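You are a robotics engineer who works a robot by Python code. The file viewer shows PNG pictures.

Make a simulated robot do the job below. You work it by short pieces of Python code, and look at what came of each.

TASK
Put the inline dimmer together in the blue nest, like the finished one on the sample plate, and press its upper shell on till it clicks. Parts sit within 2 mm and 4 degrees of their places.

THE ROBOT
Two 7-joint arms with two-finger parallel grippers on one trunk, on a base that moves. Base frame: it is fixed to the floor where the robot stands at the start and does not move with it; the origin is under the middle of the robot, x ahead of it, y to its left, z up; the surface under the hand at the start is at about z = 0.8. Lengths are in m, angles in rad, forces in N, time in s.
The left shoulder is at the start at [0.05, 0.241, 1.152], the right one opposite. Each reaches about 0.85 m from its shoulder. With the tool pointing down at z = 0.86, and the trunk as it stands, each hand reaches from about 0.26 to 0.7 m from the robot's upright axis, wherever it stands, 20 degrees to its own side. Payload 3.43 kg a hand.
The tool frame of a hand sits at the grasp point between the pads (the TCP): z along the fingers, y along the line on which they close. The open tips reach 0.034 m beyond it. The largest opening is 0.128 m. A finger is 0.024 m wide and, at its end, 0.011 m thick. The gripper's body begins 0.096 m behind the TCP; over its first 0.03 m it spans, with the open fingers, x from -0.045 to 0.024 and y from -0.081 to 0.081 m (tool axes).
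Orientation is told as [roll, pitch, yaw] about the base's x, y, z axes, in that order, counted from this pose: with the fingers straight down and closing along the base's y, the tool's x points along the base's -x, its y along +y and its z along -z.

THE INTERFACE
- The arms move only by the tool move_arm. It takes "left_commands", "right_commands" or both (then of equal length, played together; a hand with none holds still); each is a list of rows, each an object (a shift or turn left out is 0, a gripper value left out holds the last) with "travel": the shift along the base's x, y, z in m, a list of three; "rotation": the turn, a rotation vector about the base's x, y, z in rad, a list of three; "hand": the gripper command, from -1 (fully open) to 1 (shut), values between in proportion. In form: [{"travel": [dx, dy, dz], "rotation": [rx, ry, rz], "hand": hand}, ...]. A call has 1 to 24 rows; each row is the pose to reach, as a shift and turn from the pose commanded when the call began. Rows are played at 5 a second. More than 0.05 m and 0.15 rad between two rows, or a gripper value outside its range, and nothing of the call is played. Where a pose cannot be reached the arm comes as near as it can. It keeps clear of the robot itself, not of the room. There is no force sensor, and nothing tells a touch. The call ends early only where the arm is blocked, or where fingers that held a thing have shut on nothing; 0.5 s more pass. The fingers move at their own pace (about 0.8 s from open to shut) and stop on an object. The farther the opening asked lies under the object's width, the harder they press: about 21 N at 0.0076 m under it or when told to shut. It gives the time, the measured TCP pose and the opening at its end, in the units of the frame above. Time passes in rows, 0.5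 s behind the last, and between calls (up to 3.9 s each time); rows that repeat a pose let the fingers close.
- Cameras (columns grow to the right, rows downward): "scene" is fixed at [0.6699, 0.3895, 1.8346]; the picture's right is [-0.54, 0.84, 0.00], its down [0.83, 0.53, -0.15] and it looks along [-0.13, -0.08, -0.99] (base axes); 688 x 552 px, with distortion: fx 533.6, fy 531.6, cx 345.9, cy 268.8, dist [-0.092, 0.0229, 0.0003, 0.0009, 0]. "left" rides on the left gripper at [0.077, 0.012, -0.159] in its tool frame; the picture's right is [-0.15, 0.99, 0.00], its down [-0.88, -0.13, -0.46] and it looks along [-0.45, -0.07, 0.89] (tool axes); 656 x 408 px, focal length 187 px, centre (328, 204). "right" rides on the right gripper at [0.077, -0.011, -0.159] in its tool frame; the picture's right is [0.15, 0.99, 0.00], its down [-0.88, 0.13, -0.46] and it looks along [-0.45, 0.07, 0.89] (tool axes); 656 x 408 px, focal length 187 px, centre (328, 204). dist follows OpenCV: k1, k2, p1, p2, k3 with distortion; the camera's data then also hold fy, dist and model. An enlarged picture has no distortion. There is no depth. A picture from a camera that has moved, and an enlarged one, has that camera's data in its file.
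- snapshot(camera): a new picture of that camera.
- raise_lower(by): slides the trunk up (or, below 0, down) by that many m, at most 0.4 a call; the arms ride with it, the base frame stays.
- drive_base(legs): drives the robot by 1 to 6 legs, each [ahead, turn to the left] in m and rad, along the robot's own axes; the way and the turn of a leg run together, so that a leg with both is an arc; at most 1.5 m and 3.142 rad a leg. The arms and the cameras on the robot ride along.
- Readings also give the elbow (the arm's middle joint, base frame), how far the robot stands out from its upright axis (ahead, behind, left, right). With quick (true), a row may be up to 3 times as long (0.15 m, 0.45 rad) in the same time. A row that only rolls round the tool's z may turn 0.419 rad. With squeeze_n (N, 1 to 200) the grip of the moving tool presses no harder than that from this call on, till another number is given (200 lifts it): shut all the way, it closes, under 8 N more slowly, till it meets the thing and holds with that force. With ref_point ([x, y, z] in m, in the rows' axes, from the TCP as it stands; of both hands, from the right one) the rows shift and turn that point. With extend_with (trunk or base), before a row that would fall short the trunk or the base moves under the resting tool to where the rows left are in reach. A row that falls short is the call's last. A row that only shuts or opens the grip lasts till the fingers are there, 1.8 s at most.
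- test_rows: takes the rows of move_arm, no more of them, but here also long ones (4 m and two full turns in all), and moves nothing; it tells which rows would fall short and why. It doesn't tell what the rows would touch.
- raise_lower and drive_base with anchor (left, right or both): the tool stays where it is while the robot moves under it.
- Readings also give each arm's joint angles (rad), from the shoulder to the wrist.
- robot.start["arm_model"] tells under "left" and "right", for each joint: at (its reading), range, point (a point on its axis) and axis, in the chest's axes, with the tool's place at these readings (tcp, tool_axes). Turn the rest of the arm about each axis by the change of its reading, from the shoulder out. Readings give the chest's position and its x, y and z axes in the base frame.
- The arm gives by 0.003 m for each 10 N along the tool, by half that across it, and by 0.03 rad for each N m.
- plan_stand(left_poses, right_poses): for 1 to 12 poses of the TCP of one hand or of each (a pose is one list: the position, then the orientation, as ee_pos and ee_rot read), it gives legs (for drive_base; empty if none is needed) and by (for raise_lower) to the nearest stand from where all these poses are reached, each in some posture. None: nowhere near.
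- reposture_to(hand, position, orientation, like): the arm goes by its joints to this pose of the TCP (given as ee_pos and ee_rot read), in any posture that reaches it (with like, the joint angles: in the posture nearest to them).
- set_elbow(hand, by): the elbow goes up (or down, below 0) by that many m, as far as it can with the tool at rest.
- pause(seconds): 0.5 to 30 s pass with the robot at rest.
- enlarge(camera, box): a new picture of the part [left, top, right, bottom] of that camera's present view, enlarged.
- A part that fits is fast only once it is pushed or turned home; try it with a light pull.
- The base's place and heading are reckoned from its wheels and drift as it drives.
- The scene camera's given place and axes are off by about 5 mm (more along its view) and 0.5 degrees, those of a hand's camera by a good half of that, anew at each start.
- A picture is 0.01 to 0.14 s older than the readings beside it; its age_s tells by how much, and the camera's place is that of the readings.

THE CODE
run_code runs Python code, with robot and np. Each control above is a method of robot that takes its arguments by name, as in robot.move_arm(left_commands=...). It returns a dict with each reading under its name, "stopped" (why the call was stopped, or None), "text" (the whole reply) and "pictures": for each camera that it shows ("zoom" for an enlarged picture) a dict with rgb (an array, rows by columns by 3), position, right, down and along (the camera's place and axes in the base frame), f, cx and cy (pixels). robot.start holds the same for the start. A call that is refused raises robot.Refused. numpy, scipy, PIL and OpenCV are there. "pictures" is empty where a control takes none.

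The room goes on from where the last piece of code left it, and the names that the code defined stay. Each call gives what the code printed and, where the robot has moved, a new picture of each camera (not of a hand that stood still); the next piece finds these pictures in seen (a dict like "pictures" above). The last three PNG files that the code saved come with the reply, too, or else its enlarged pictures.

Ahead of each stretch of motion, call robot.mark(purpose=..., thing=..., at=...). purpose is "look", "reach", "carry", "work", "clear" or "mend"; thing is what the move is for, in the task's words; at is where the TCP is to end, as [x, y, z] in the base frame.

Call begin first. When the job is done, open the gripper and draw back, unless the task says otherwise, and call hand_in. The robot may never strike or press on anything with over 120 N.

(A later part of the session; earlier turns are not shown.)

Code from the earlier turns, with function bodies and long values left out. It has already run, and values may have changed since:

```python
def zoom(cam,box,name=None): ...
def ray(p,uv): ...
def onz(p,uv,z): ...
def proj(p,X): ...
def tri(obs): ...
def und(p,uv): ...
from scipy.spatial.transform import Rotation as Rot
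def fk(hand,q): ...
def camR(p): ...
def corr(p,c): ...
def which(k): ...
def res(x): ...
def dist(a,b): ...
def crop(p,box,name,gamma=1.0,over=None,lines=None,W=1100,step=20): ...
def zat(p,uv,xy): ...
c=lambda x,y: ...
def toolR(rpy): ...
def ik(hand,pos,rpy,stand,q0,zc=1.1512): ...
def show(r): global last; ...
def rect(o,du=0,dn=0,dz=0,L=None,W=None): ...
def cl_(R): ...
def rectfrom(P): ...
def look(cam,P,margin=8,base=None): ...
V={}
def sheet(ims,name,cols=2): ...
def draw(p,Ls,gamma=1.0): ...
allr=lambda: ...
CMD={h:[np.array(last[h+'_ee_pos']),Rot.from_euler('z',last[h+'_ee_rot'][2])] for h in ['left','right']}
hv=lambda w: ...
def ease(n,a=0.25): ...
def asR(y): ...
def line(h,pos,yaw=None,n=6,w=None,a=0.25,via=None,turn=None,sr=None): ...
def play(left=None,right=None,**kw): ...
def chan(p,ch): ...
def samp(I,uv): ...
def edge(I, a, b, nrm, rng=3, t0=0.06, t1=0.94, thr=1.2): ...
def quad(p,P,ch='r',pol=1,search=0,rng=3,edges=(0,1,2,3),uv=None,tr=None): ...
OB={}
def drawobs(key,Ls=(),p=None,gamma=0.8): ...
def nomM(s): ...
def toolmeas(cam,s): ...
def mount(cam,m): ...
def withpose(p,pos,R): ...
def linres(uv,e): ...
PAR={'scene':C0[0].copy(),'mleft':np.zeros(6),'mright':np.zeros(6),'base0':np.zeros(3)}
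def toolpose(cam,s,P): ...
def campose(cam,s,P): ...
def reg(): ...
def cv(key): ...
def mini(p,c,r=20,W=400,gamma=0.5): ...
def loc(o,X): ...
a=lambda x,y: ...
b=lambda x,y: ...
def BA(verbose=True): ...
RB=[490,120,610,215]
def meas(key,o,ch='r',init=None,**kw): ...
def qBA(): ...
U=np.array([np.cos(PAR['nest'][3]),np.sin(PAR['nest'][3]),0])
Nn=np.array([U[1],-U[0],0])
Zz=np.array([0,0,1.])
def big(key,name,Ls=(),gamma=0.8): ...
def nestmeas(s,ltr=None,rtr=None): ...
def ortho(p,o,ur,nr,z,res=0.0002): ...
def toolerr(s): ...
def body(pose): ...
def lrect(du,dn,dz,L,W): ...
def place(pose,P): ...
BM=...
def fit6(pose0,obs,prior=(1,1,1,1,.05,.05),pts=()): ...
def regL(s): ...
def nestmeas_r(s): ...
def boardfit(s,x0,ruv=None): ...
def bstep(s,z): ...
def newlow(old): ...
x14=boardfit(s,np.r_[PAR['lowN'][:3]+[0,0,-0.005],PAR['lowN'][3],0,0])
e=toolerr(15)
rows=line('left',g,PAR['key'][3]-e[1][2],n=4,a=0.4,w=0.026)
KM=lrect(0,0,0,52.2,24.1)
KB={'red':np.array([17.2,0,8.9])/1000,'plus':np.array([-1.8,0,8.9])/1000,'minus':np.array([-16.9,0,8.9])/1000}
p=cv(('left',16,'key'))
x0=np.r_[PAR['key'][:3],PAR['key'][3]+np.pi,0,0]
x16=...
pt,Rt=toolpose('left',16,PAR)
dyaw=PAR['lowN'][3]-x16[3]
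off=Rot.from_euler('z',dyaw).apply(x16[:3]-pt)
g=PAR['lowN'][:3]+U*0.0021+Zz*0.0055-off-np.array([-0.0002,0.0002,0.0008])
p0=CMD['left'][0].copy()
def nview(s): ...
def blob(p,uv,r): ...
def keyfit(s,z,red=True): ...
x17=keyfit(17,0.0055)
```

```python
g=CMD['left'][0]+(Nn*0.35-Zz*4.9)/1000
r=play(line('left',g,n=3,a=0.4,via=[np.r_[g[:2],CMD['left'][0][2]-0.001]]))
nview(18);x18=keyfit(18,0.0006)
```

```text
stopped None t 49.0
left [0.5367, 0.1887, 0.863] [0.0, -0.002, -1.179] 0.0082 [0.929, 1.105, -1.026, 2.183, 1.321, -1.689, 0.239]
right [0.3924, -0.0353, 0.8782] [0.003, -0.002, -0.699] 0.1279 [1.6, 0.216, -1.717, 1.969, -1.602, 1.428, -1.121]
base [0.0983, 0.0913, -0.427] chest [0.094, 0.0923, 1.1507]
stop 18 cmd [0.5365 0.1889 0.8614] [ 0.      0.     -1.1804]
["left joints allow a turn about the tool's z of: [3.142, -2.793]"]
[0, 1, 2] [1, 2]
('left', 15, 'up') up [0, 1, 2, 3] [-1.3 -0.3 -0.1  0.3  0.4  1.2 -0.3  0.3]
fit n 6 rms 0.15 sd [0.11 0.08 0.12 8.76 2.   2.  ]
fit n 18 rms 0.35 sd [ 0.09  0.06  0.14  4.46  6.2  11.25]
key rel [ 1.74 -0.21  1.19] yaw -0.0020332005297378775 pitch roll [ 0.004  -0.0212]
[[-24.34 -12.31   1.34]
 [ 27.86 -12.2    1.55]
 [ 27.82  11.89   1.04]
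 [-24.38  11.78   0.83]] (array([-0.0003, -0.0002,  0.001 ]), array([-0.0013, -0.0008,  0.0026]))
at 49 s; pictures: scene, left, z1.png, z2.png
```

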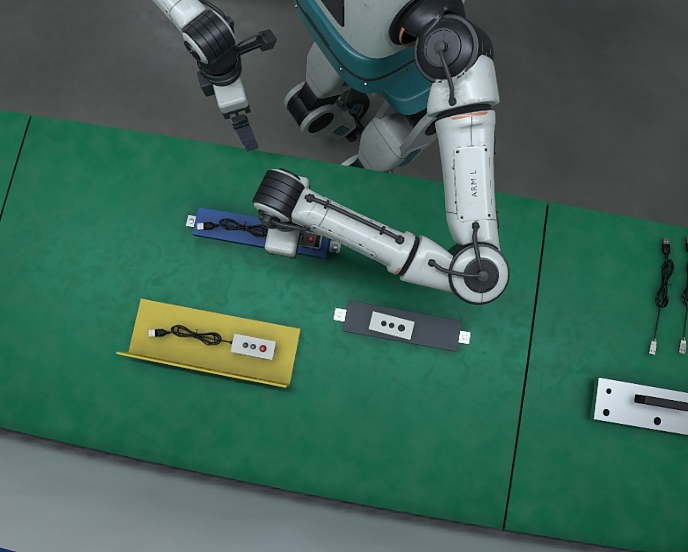

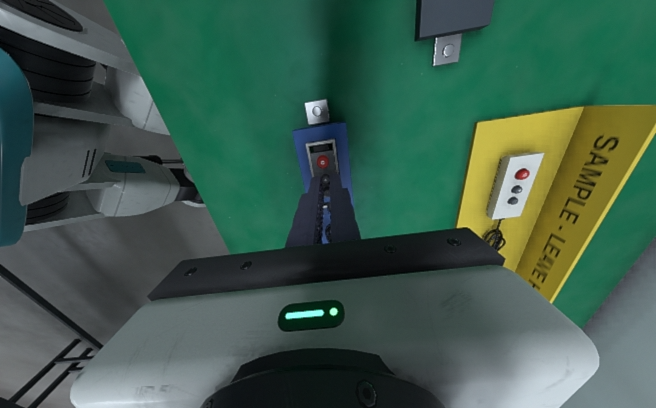

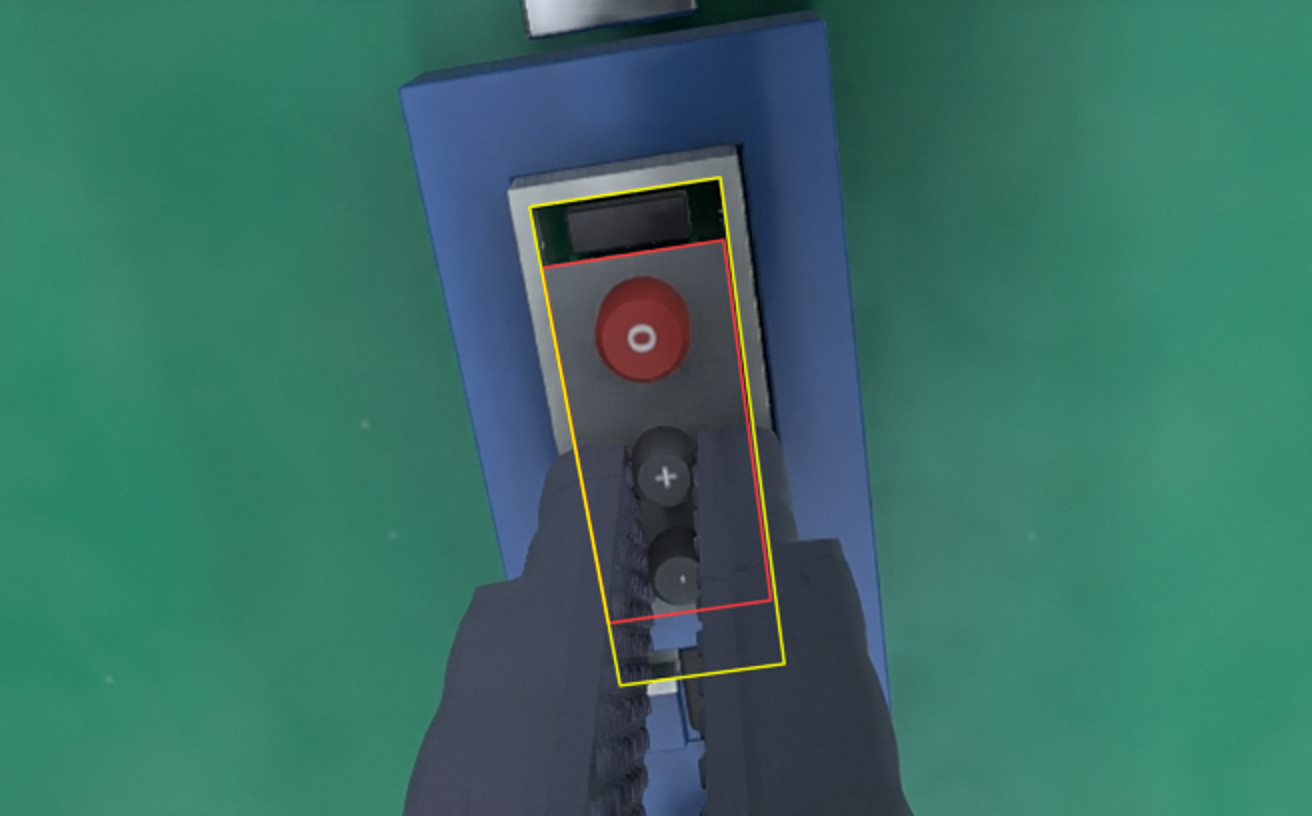

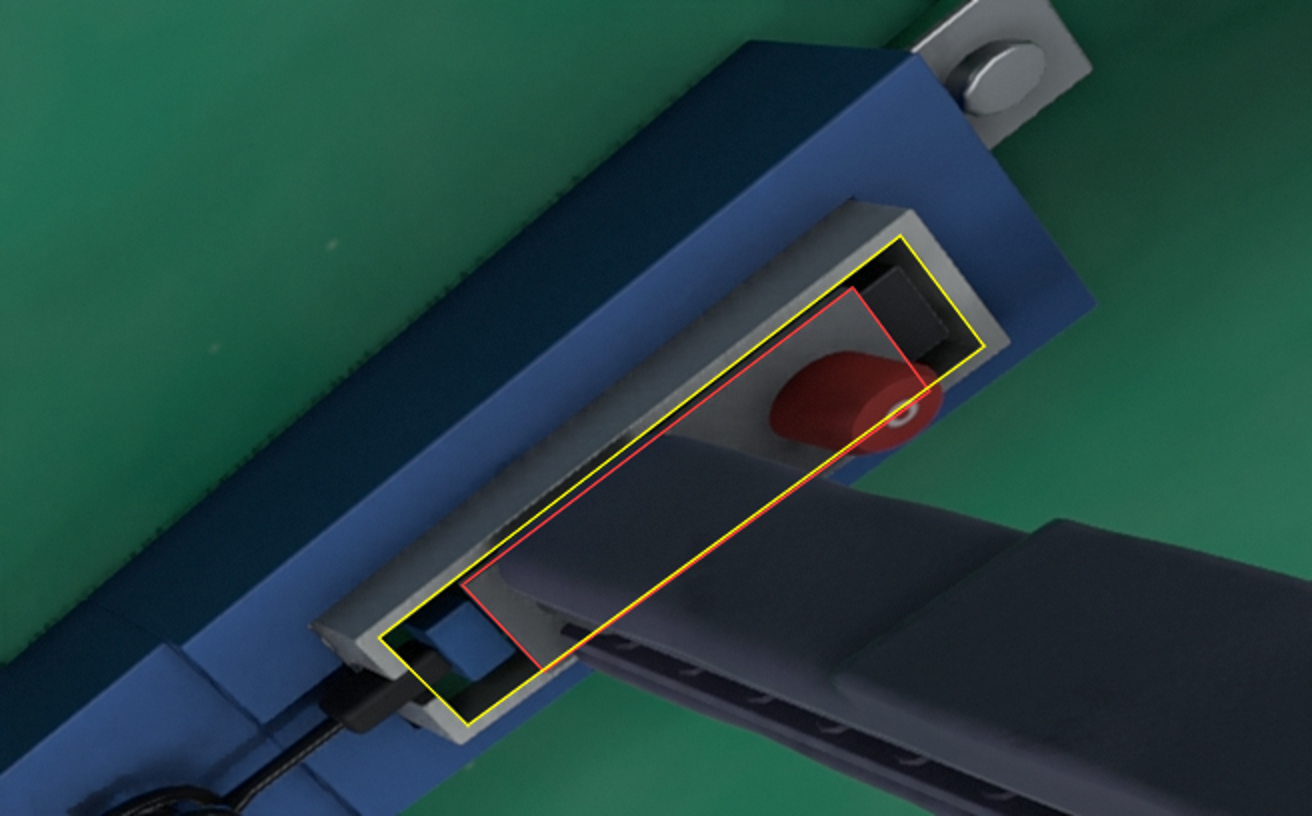

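```python
g=CMD['left'][0]+(U*0.3+Nn*0.1-Zz*2.9)/1000
r=play(line('left',g,n=2,a=0))
nview(19);x19=keyfit(19,-0.0016)
```

```text
stopped None t 49.6
left [0.537, 0.1886, 0.8603] [0.0, -0.002, -1.179] 0.0082 [0.925, 1.105, -1.028, 2.182, 1.316, -1.686, 0.237]
right [0.3923, -0.0354, 0.8782] [0.003, -0.002, -0.699] 0.1279 [1.6, 0.216, -1.717, 1.969, -1.602, 1.428, -1.121]
base [0.0983, 0.0913, -0.427] chest [0.0938, 0.0922, 1.1508]
stop 19 cmd [0.5364 0.1892 0.8585] [ 0.      0.     -1.1804]
["left joints allow a turn about the tool's z of: [3.142, -2.793]"]
[0, 1, 2] [1, 2]
('left', 15, 'up') up [0, 1, 2, 3] [-1.3 -0.3 -0.1  0.3  0.4  1.2 -0.2  0.3]
fit n 6 rms 0.13 sd [0.11 0.08 0.12 8.67 1.99 2.  ]
fit n 18 rms 0.35 sd [ 0.09  0.06  0.12  4.57  5.18 11.28]
key rel [ 1.64 -0.07 -0.17] yaw 0.0008594473995804375 pitch roll [-0.0117 -0.0409]
[[-24.47 -12.08   0.63]
 [ 27.73 -12.14   0.02]
 [ 27.74  11.94  -0.97]
 [-24.45  12.    -0.36]] (array([ 0.0001, -0.0004,  0.0021]), array([-0.0024, -0.0006,  0.0031]))
at 50 s; pictures: scene, z1.png, z2.png
```

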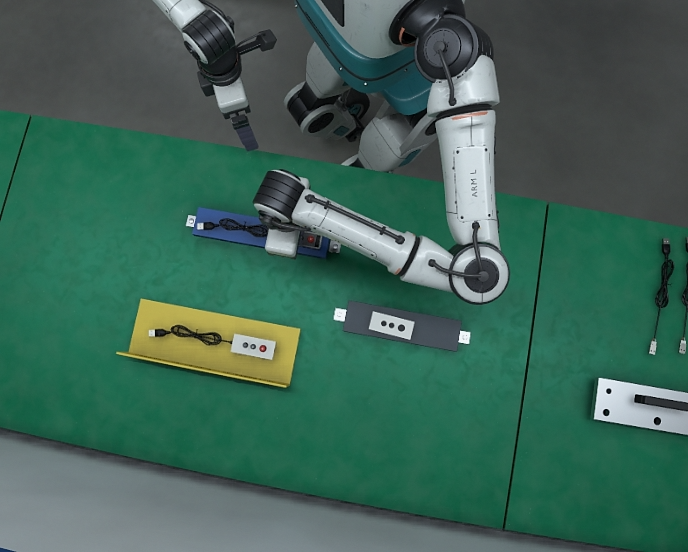

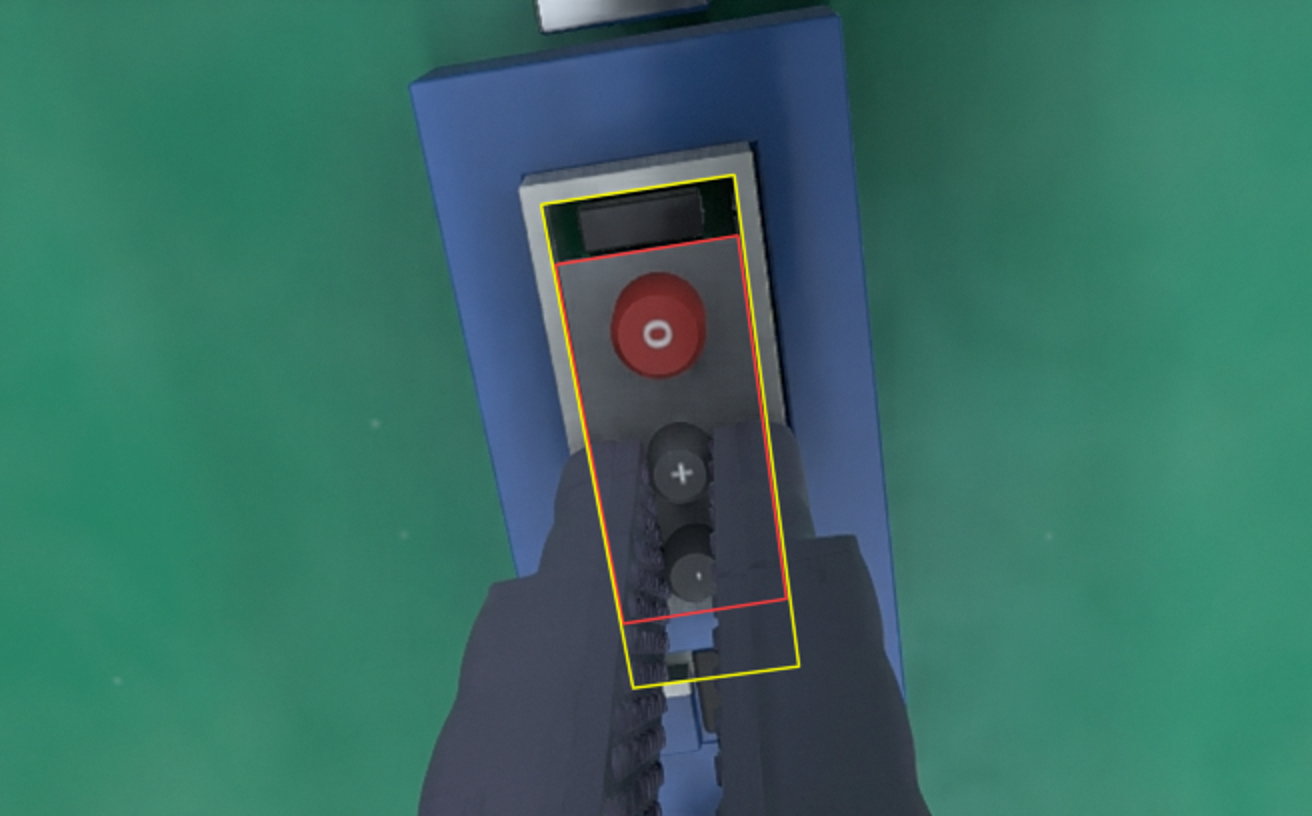

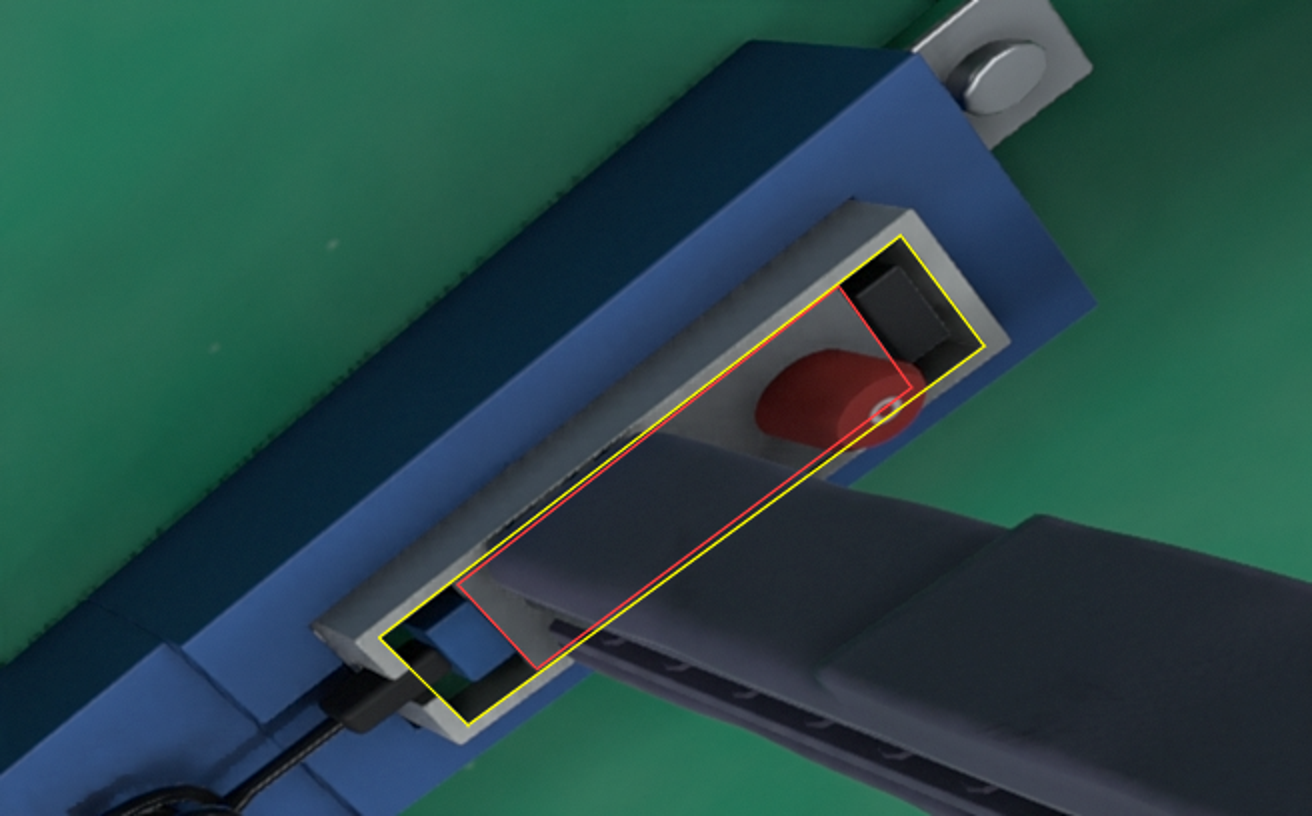

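```python
for s,x in ((17,x17),(18,x18),(19,x19)):
    p=cv(('left',s,'nest'));q=cv(('right',s,'nest'))
    out=[]
    for k,r_ in (('red',13),('plus',9),('minus',6)):
        c=blob(p,proj(p,place(x,[KB[k]]))[0],r_);out.append((c-[p['cx'],p['cy']])/p['f']*200)
    print(s,np.round(out,2).ravel(),toolpose('left',s,PAR)[0],x[:3]-toolpose('left',s,PAR)[0])
pa=zoom('right',[520,168,560,200]);pb=zoom('right',[555,140,595,172]);pc_=zoom('left',[305,180,345,212]);pd=zoom('left',[300,135,345,170])
sheet([draw(x,[],0.55) for x in (pa,pb,pc_,pd)],'z1.png')
print(loc(PAR['lowN'],place(x14,BM['blue'])),PAR['lowN'])
```

```text
17 [ -5.69 -44.21  -2.4  -25.48  -0.15 -11.65] [0.5359 0.1888 0.8661] [-0.0041  0.0098 -0.0348]
18 [ -5.69 -44.21  -2.38 -25.49  -0.11 -11.69] [0.5362 0.1887 0.8623] [-0.0041  0.0097 -0.0351]
19 [ -5.7  -44.22  -2.42 -25.48  -0.12 -11.67] [0.5366 0.1888 0.8605] [-0.0042  0.0095 -0.0346]
[[-30.95  -7.49  -0.87]
 [-24.85  -7.48  -0.9 ]
 [-24.86   6.51  -0.69]
 [-30.96   6.51  -0.66]] [0.533  0.1969 0.8261 1.9644 0.0759 0.03  ]
at 50 s; pictures: z1.png
```

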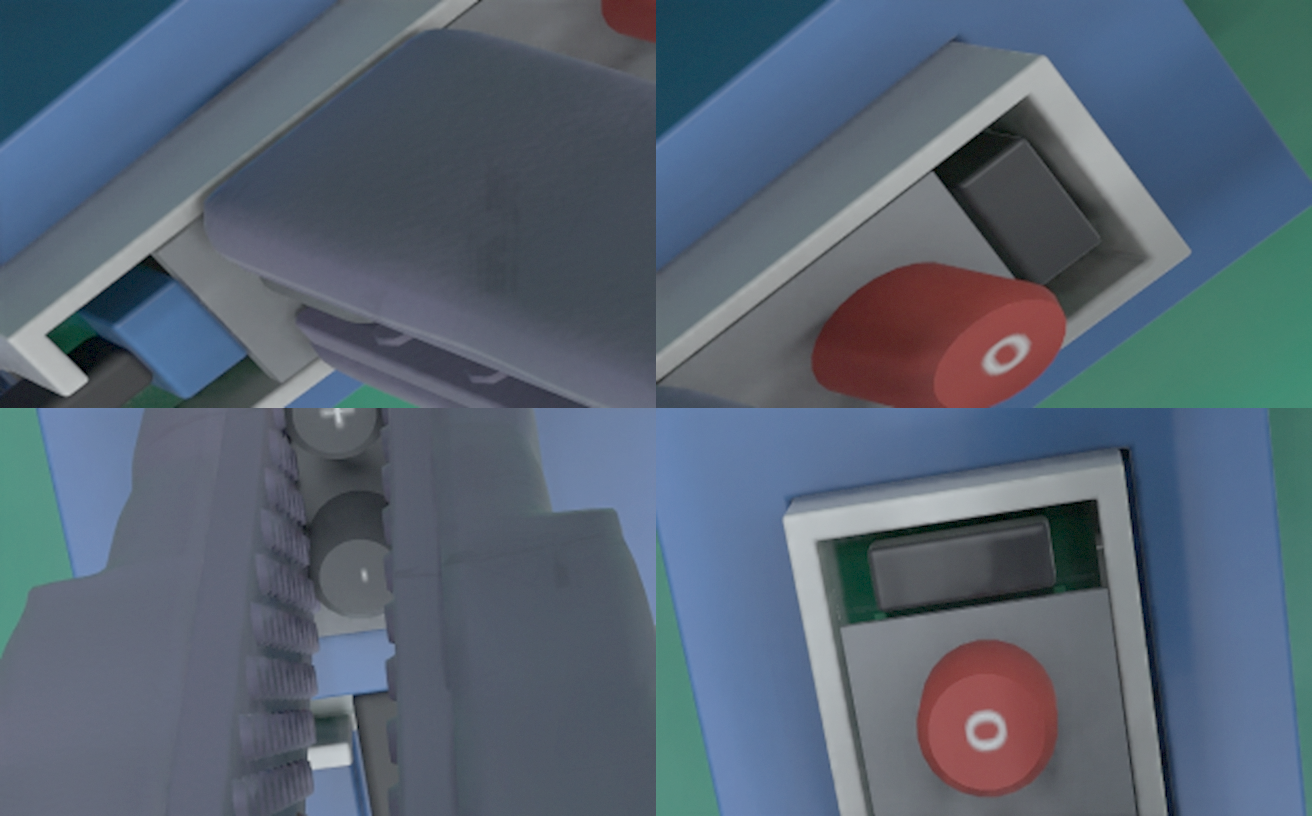

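```python
p0=CMD['left'][0].copy()
robot.mark(purpose='clear',thing='keypad',at=(p0+[0,0,0.001]).tolist())
r=play([{'travel':(U*0.0002+Zz*0.001).tolist(),'hand':hv(0.052)}])
nview(20);x20=keyfit(20,-0.002)
```

```text
stopped None t 50.6
left [0.5363, 0.188, 0.8609] [0.0, -0.004, -1.179] 0.052 [0.923, 1.108, -1.026, 2.185, 1.318, -1.684, 0.237]
right [0.3924, -0.0354, 0.8781] [0.003, -0.002, -0.699] 0.1279 [1.6, 0.216, -1.717, 1.969, -1.602, 1.428, -1.121]
base [0.0983, 0.0913, -0.427] chest [0.094, 0.0922, 1.1507]
stop 20 cmd [0.5364 0.1894 0.8595] [ 0.      0.     -1.1804]
["left joints allow a turn about the tool's z of: [3.142, -2.793]"]
[0, 1, 2] [1, 2]
('left', 15, 'up') up [0, 1, 2, 3] [-1.3 -0.3 -0.1  0.3  0.4  1.2 -0.3  0.3]
('left', 20, 'nest') nest [0] [1.7 0.7]
fit n 6 rms 0.41 sd [0.12 0.09 0.12 8.84 2.   2.  ]
fit n 16 rms 0.46 sd [ 0.1   0.08  0.17  4.49  6.07 13.38]
key rel [ 1.99 -0.08 -1.29] yaw 0.0034976745757311356 pitch roll [-0.0044 -0.0122]
[[-24.15 -12.03  -1.03]
 [ 28.05 -12.22  -1.26]
 [ 28.13  11.88  -1.55]
 [-24.07  12.06  -1.32]] (array([-0.0002, -0.0001,  0.0008]), array([-0.0028, -0.0014,  0.0031]))
at 51 s; pictures: scene, left, z1.png, z2.png
```

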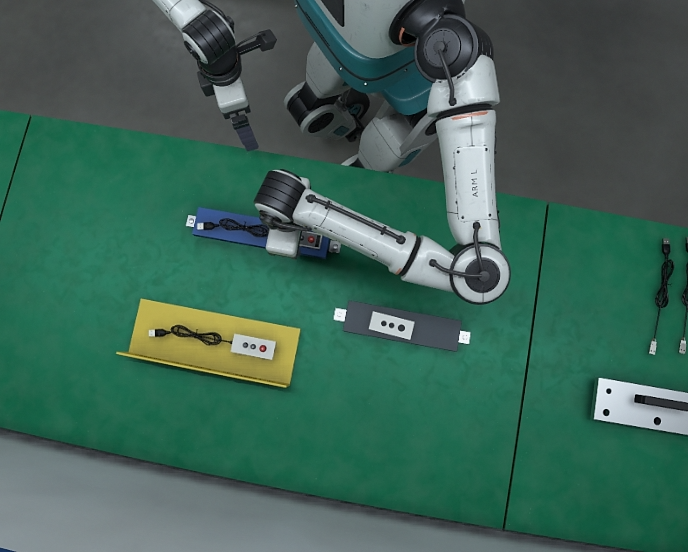

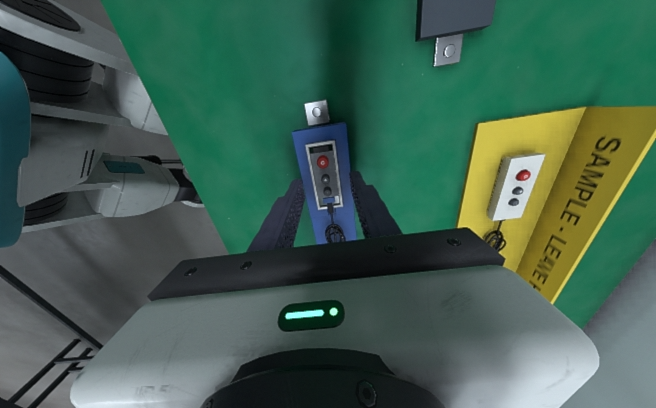

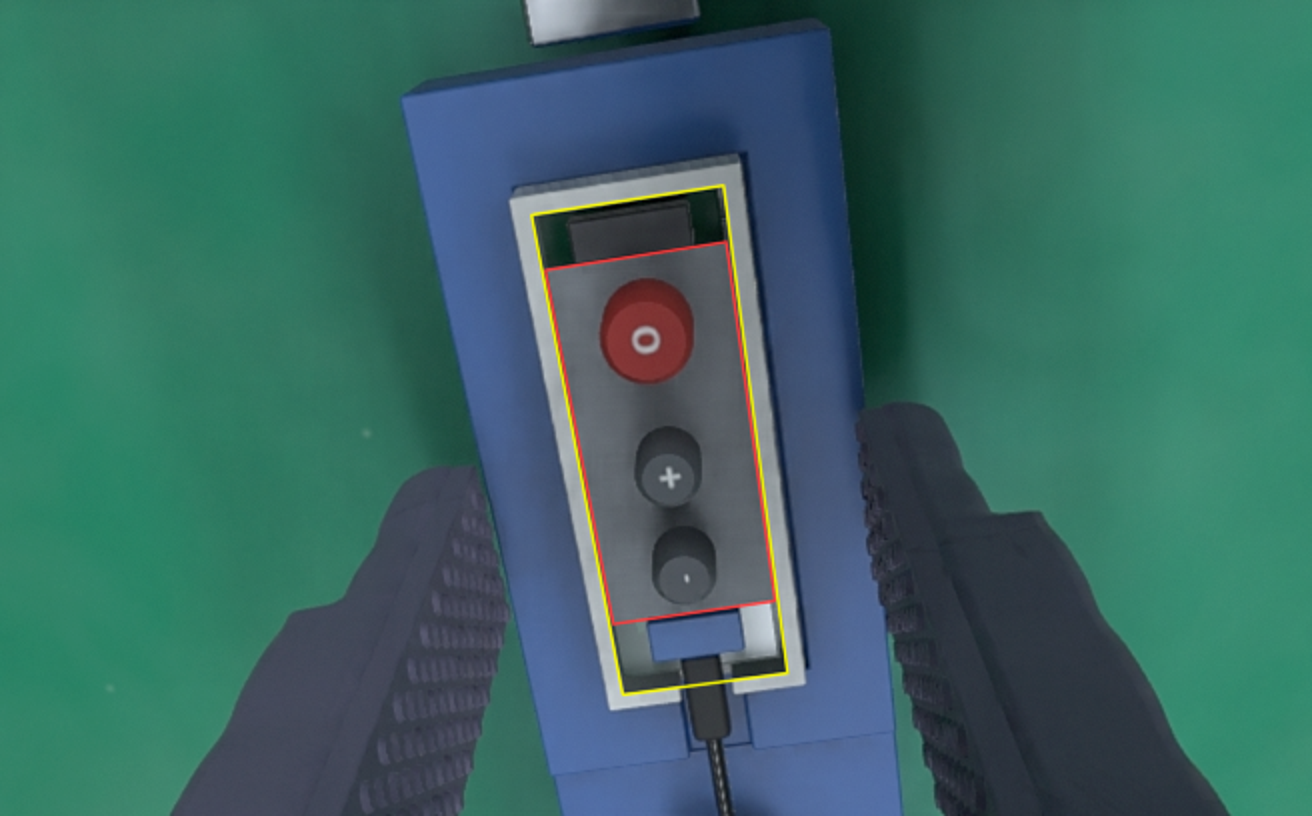

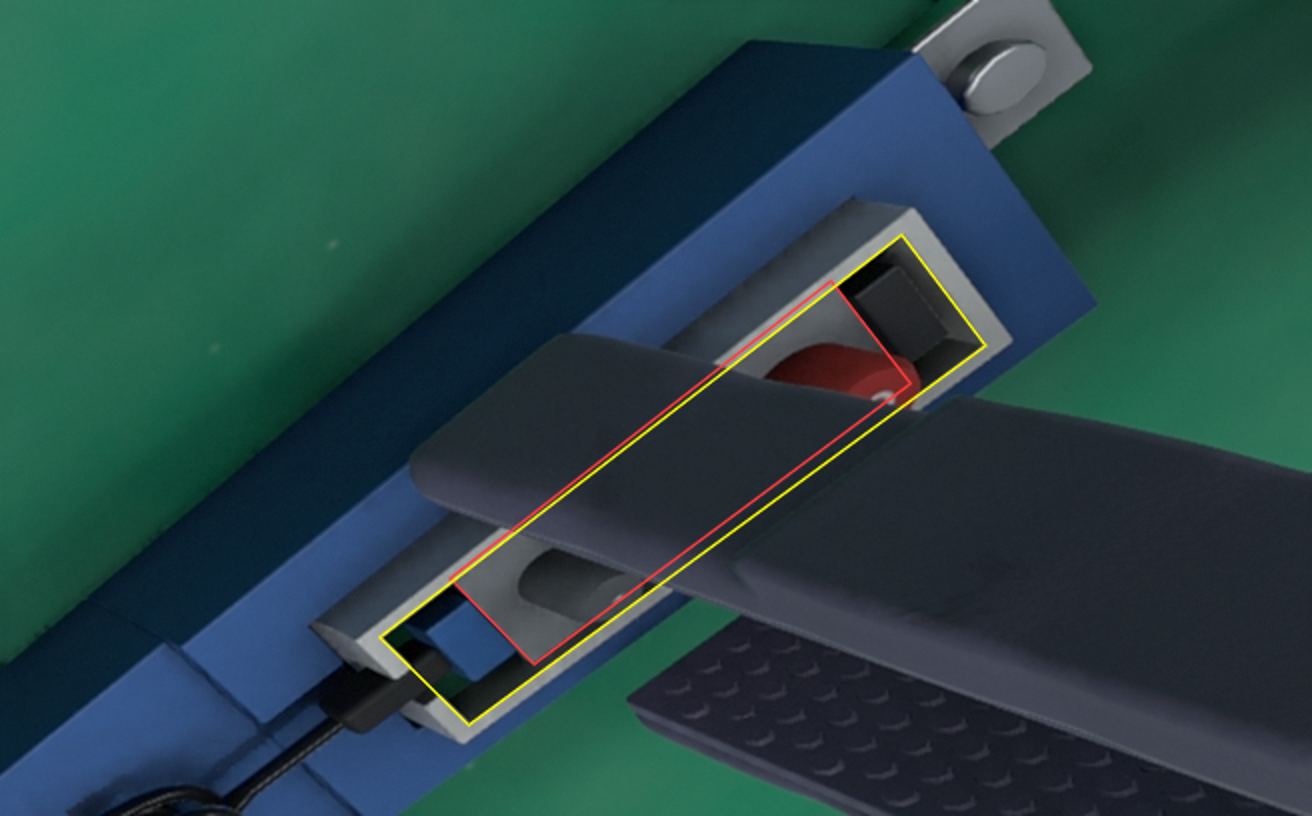

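```python
OB.pop((('left',15,'up'),'up'));OB.pop((('left',20,'nest'),'nest'));meas(('left',20,'nest'),'lowN','r',rng=2)
p0=CMD['left'][0].copy();g=PAR['up'][:3].copy();g[2]=0.872
robot.mark(purpose='reach',thing='upper shell',at=[g[0],g[1],0.847])
r=play(line('left',g,PAR['up'][3]-np.pi-0.002,n=13,a=0.3,via=[p0+[0,0,0.06],g+[0,0,0.035]]))
V[('right',21,'nest')]=zoom('right',RB);V[('scene',0,'n21')]=zoom('scene',[265,208,345,272])
V[('left',21,'up')]=look('left',rect(PAR['up']),margin=4)
print(meas(('left',21,'up'),'up',search=10));meas(('right',21,'nest'),'nest','b',edges=(0,1,2),rng=4);meas(('right',21,'nest'),'lowN','r',search=4);meas(('scene',0,'n21'),'lowN','r',search=4)
qBA();print(toolerr(21),PAR['up'])
q=cv(('right',21,'nest'));p=cv(('left',20,'nest'));sc=cv(('scene',0,'n21'))
for k,r1,r2 in (('red',13,12),('plus',9,9),('minus',6,6)):
    X=place(x20,[KB[k]]);X,e=tri([(c,blob(c,proj(c,X)[0],rr)) for c,rr in ((p,r1),(q,r2),(sc,r1))]);print(k,loc(PAR['lowN'],X),e)
big(('right',21,'nest'),'z1.png');big(('left',21,'up'),'z2.png',[cl_(rect(PAR['up']))])
```

```text
stopped None t 53.6
left [0.58, 0.4315, 0.8717] [-0.004, 0.003, -1.249] 0.052 [0.784, 1.813, -1.065, 1.969, 1.632, -1.265, -0.627]
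right [0.3924, -0.0354, 0.8781] [0.003, -0.002, -0.699] 0.1279 [1.6, 0.216, -1.717, 1.969, -1.602, 1.428, -1.121]
base [0.0983, 0.0913, -0.427] chest [0.0939, 0.0922, 1.1507]
stop 21 cmd [0.5803 0.4318 0.872 ] [ 0.      0.     -1.2517]
["left joints allow a turn about the tool's z of: [2.269, -3.491]"]
[0, 1, 2, 3]

(array([ 0.0005, -0.0002,  0.0005]), array([0.0017, 0.0035, 0.0026])) [0.5803 0.4318 0.8189 1.8916 0.0808 0.0348]
red [19.2  -0.02  7.54] [np.float64(0.1), np.float64(0.0), np.float64(0.1)]
plus [0.19 0.45 8.24] [np.float64(0.3), np.float64(0.5), np.float64(0.2)]
minus [-14.8    0.27   7.45] [np.float64(0.0), np.float64(0.0), np.float64(0.1)]
at 54 s; pictures: scene, left, z1.png, z2.png
```

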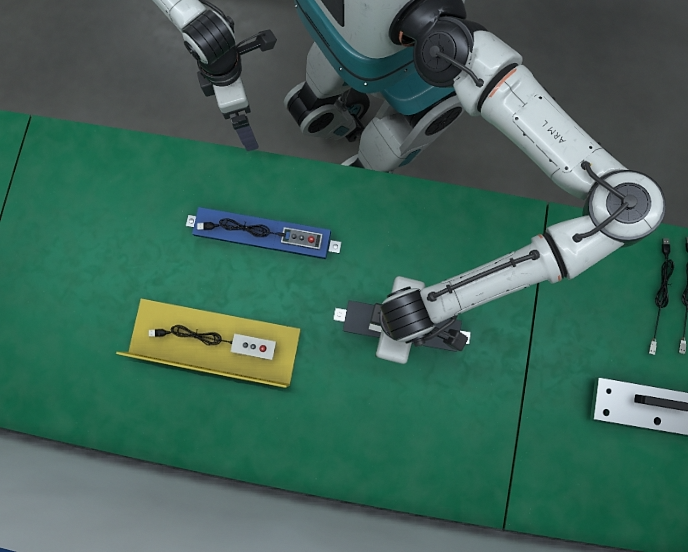

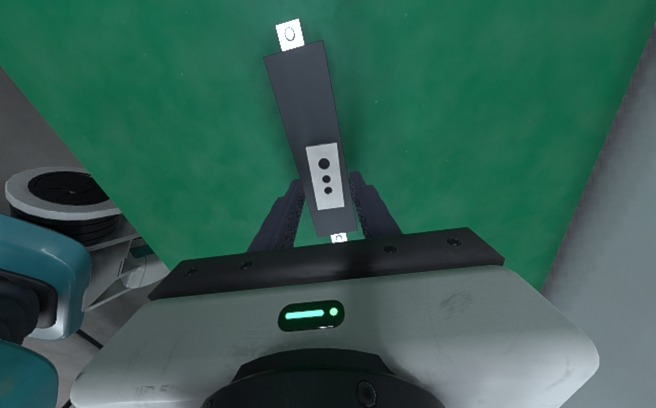

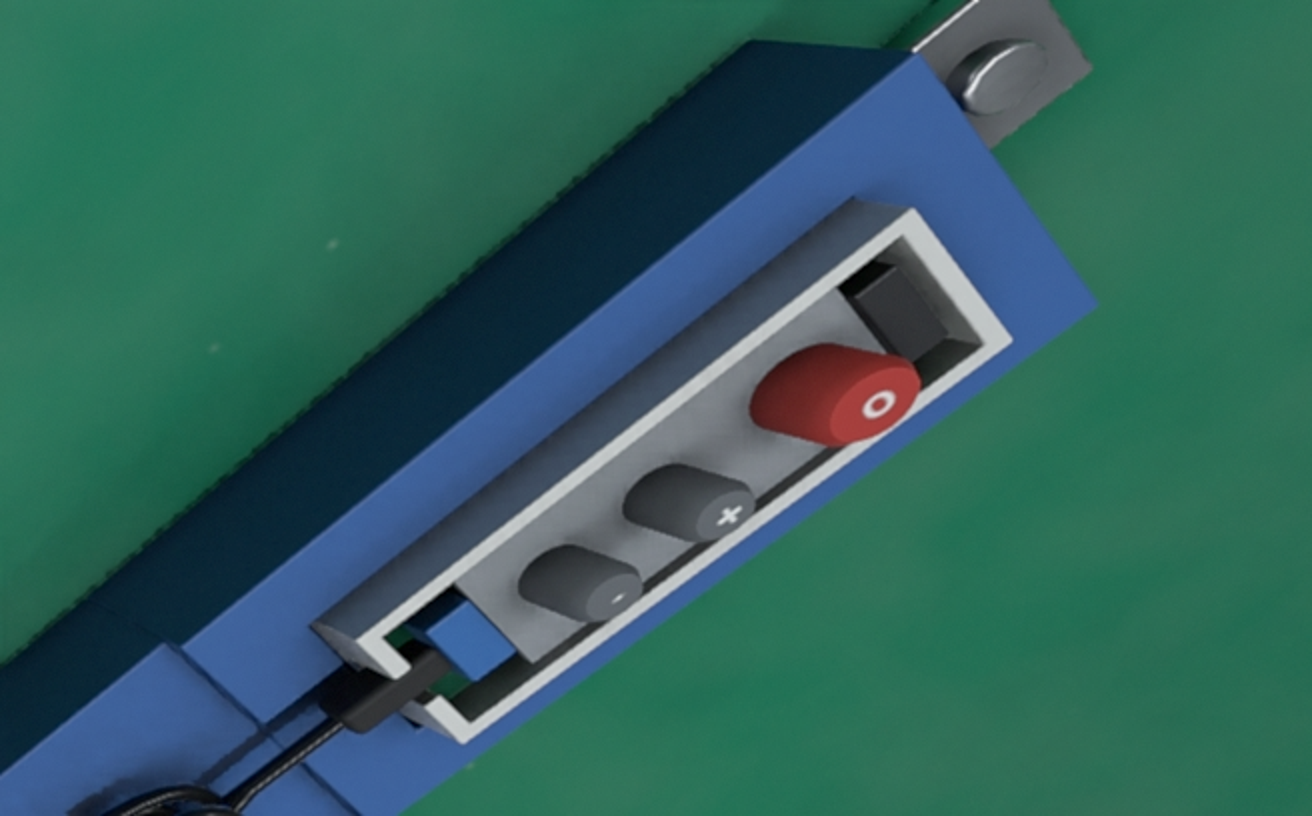

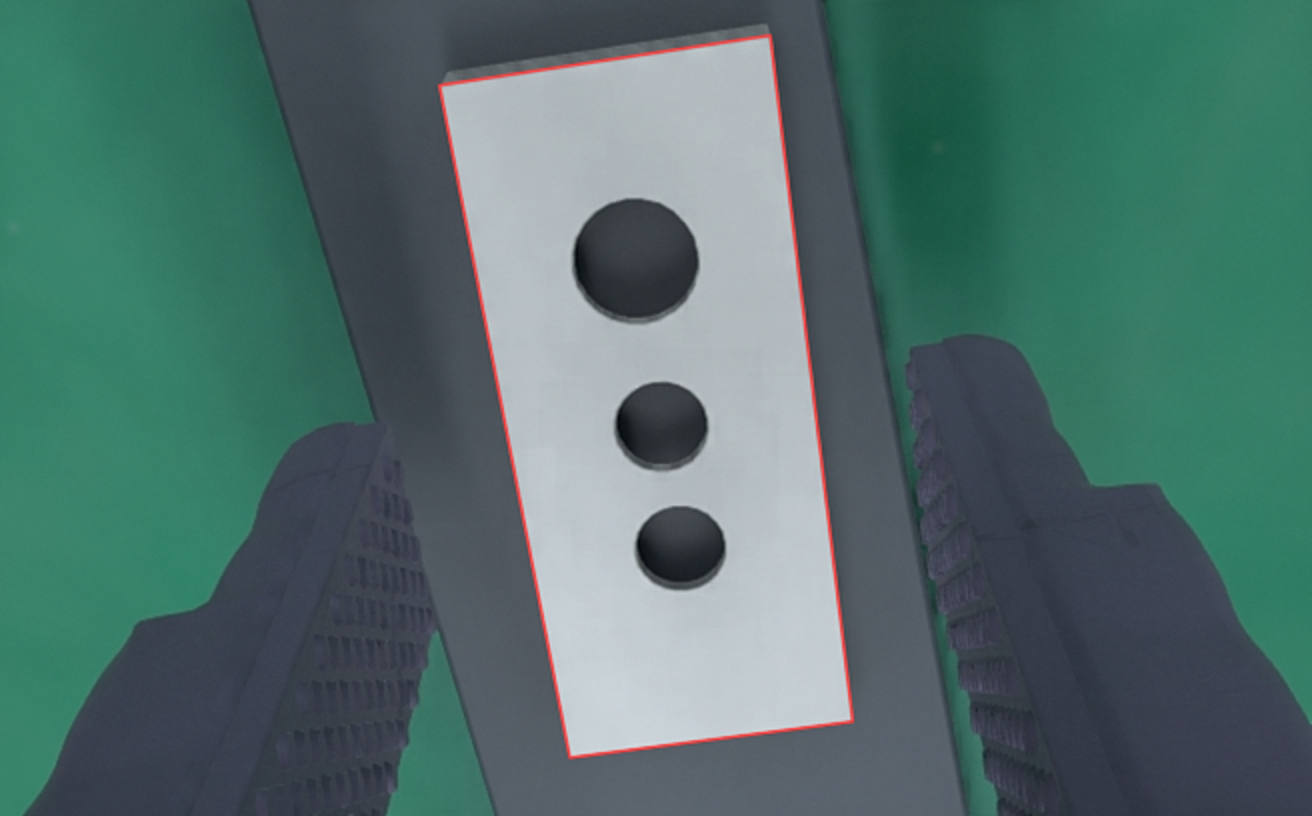

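```python
g=PAR['up'][:3]+[0,0,0.0285]-np.array([0.0002,0,0.0008])
robot.mark(purpose='reach',thing='upper shell',at=g.tolist())
rows=line('left',g,n=4,a=0.4);rows.append(dict(rows[-1],hand=1))
r=play(rows,squeeze_n=200)
V[('left',22,'up')]=look('left',rect(PAR['up']),margin=4)
UM=lrect(0,0,0,80.8,34.8);p=cv(('left',22,'up'));x0=np.r_[PAR['up'][:4],0,0]
x22=fit6(x0,[(p,UM,quad(p,place(x0,UM),'r',search=8))],prior=(1,1,1,1,.01,.01))
pt,Rt=toolpose('left',22,PAR);dyaw=PAR['lowN'][3]-x22[3];off=Rot.from_euler('z',dyaw).apply(x22[:3]-pt);print(x22,off,dyaw)
big(('left',22,'up'),'z2.png',[cl_(place(x22,UM))])
```

```text
stopped None t 55.8
left [0.5801, 0.4324, 0.8472] [-0.004, 0.003, -1.247] 0.0345 [0.75, 1.785, -1.108, 1.953, 1.593, -1.197, -0.616]
right [0.3924, -0.0354, 0.8781] [0.003, -0.002, -0.699] 0.1279 [1.6, 0.216, -1.717, 1.969, -1.602, 1.428, -1.121]
base [0.0983, 0.0913, -0.427] chest [0.094, 0.0922, 1.1507]
stop 22 cmd [0.5801 0.4318 0.8466] [ 0.      0.     -1.2517]
["left joints allow a turn about the tool's z of: [2.269, -3.491]"]
fit n 8 rms 0.06 sd [0.06 0.14 0.45 1.93 6.14 7.84]
[ 0.5799  0.432   0.8191  1.8933 -0.0009  0.0005] [-0.0001 -0.0004 -0.0278] 0.07212224727494121
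at 56 s; pictures: scene, left, z2.png
```

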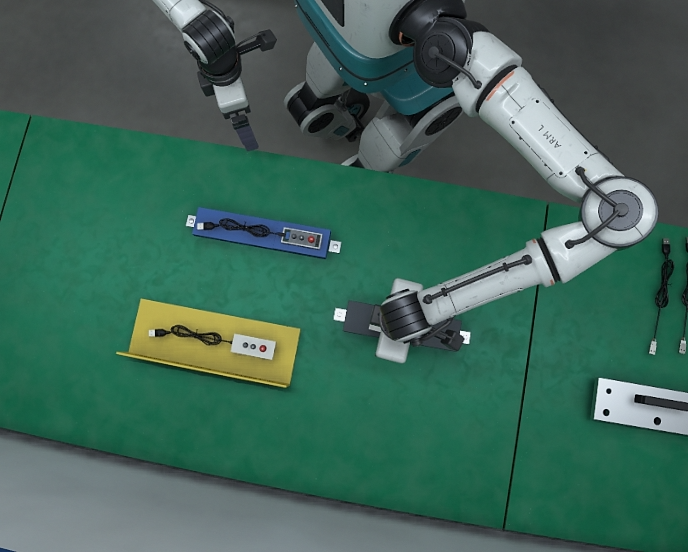

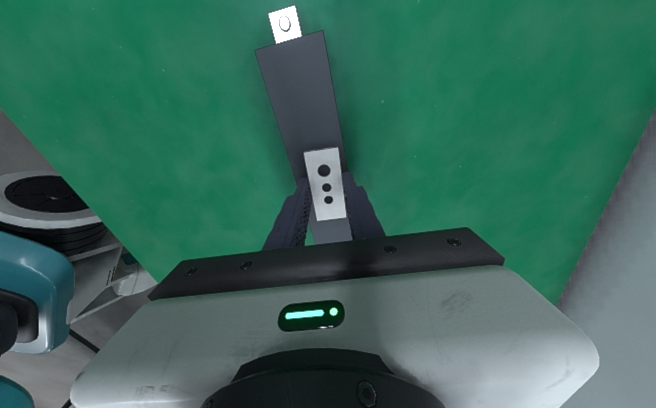

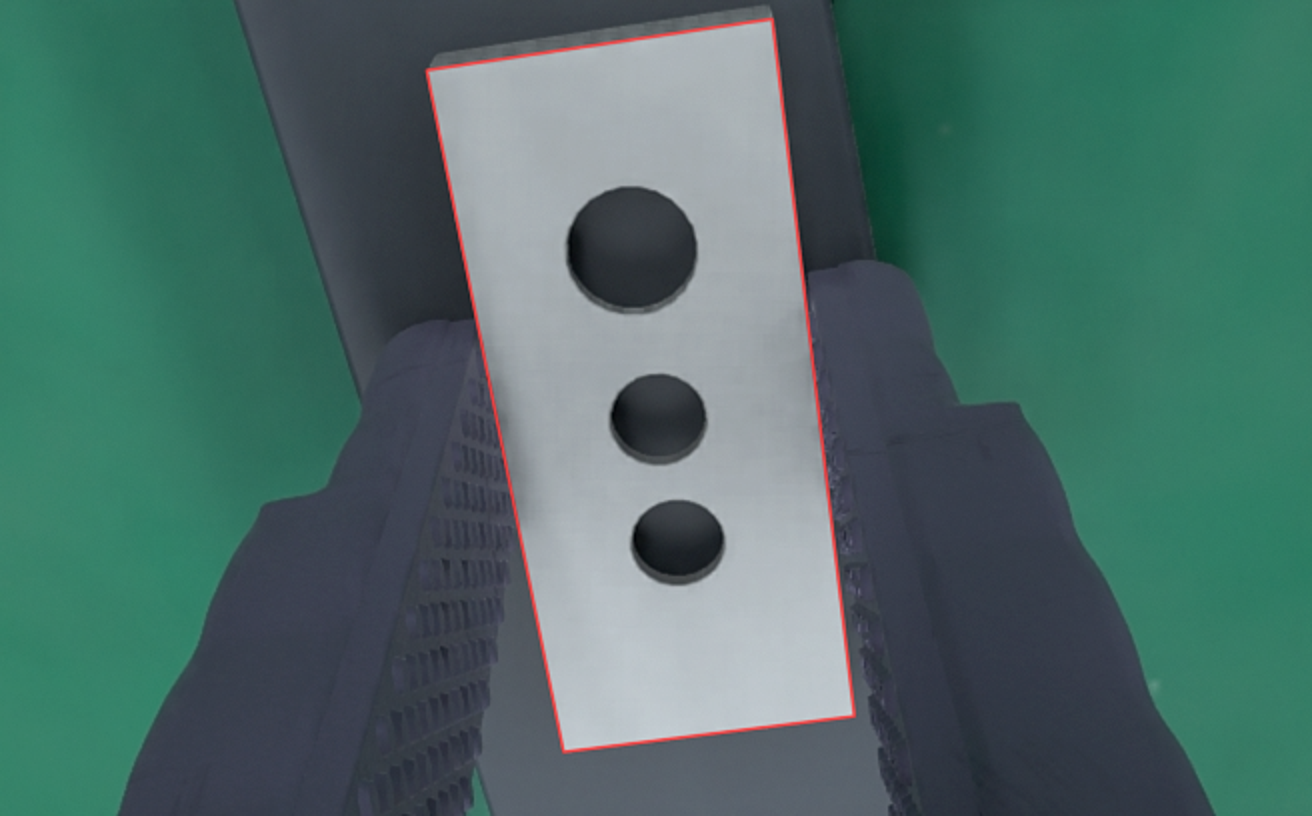

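```python
g=PAR['lowN'][:3]+Zz*0.013-off-np.array([-0.0002,0.0,0.0005]);print(g)
p0=CMD['left'][0].copy()
robot.mark(purpose='carry',thing='upper shell',at=[g[0],g[1],g[2]-0.009])
r=play(line('left',g,turn=dyaw,n=15,a=0.35,via=[p0+[0,0,0.075],g+[0,0,0.05]]))
def upfit(s,z,low=True):
    nview(s);kl,kr=('left',s,'nest'),('right',s,'nest')
    V[('left',s,'up')]=zoom('left',[262,143,390,223])
    qBA();p,q=cv(('left',s,'up')),cv(kr);x=np.r_[PAR['lowN'][:3]+Zz*z,PAR['lowN'][3],0,0]
    x=fit6(x,[(p,UM,quad(p,place(x,UM),'r',search=10))],prior=(1,1,1,1,.005,.005))
    x=fit6(x,[(p,UM,quad(p,place(x,UM),'r')),(q,UM,quad(q,place(x,UM),'r',search=6))])
    Ls=[cl_(place(x,UM))]
    big(kl,'z1.png',Ls+[cl_(rect(PAR['nest']))]);big(kr,'z2.png',Ls,0.65)
    print('up rel',loc(PAR['lowN'],x[:3]),'yaw',x[3]-PAR['lowN'][3],'pitch roll',x[4:]);print(loc(PAR['lowN'],place(x,UM)),toolerr(s),'in hand',x[:3]-toolpose('left',s,PAR)[0]);return x
x23=upfit(23,0.013)
```

```text
[0.5333 0.1973 0.8665]
stopped None t 59.1
left [0.5313, 0.1974, 0.8665] [-0.004, 0.0, -1.177] 0.0345 [0.901, 1.131, -0.988, 2.203, 1.333, -1.696, 0.23]
right [0.3924, -0.0354, 0.8781] [0.003, -0.002, -0.699] 0.1279 [1.599, 0.216, -1.719, 1.967, -1.604, 1.426, -1.121]
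base [0.0983, 0.0913, -0.427] chest [0.0945, 0.092, 1.1525]
stop 23 cmd [0.5333 0.1973 0.8665] [ 0.      0.     -1.1796]
["left joints allow a turn about the tool's z of: [3.142, -2.793]"]

fit n 8 rms 0.11 sd [0.06 0.12 0.36 1.86 4.16 4.64]
fit n 16 rms 0.17 sd [0.05 0.04 0.06 1.58 1.7  3.52]
up rel [-0.35  0.01 12.9 ] yaw -0.0014272903995073971 pitch roll [-0.0028 -0.0005]
[[-40.72 -17.45  13.02]
 [ 40.07 -17.33  12.8 ]
 [ 40.03  17.47  12.78]
 [-40.77  17.35  13.  ]] (array([-0.0002, -0.0003,  0.0001]), array([-0.0014,  0.0037,  0.004 ])) in hand [ 0.     -0.0004 -0.0275]
at 59 s; pictures: scene, left, z1.png, z2.png
```

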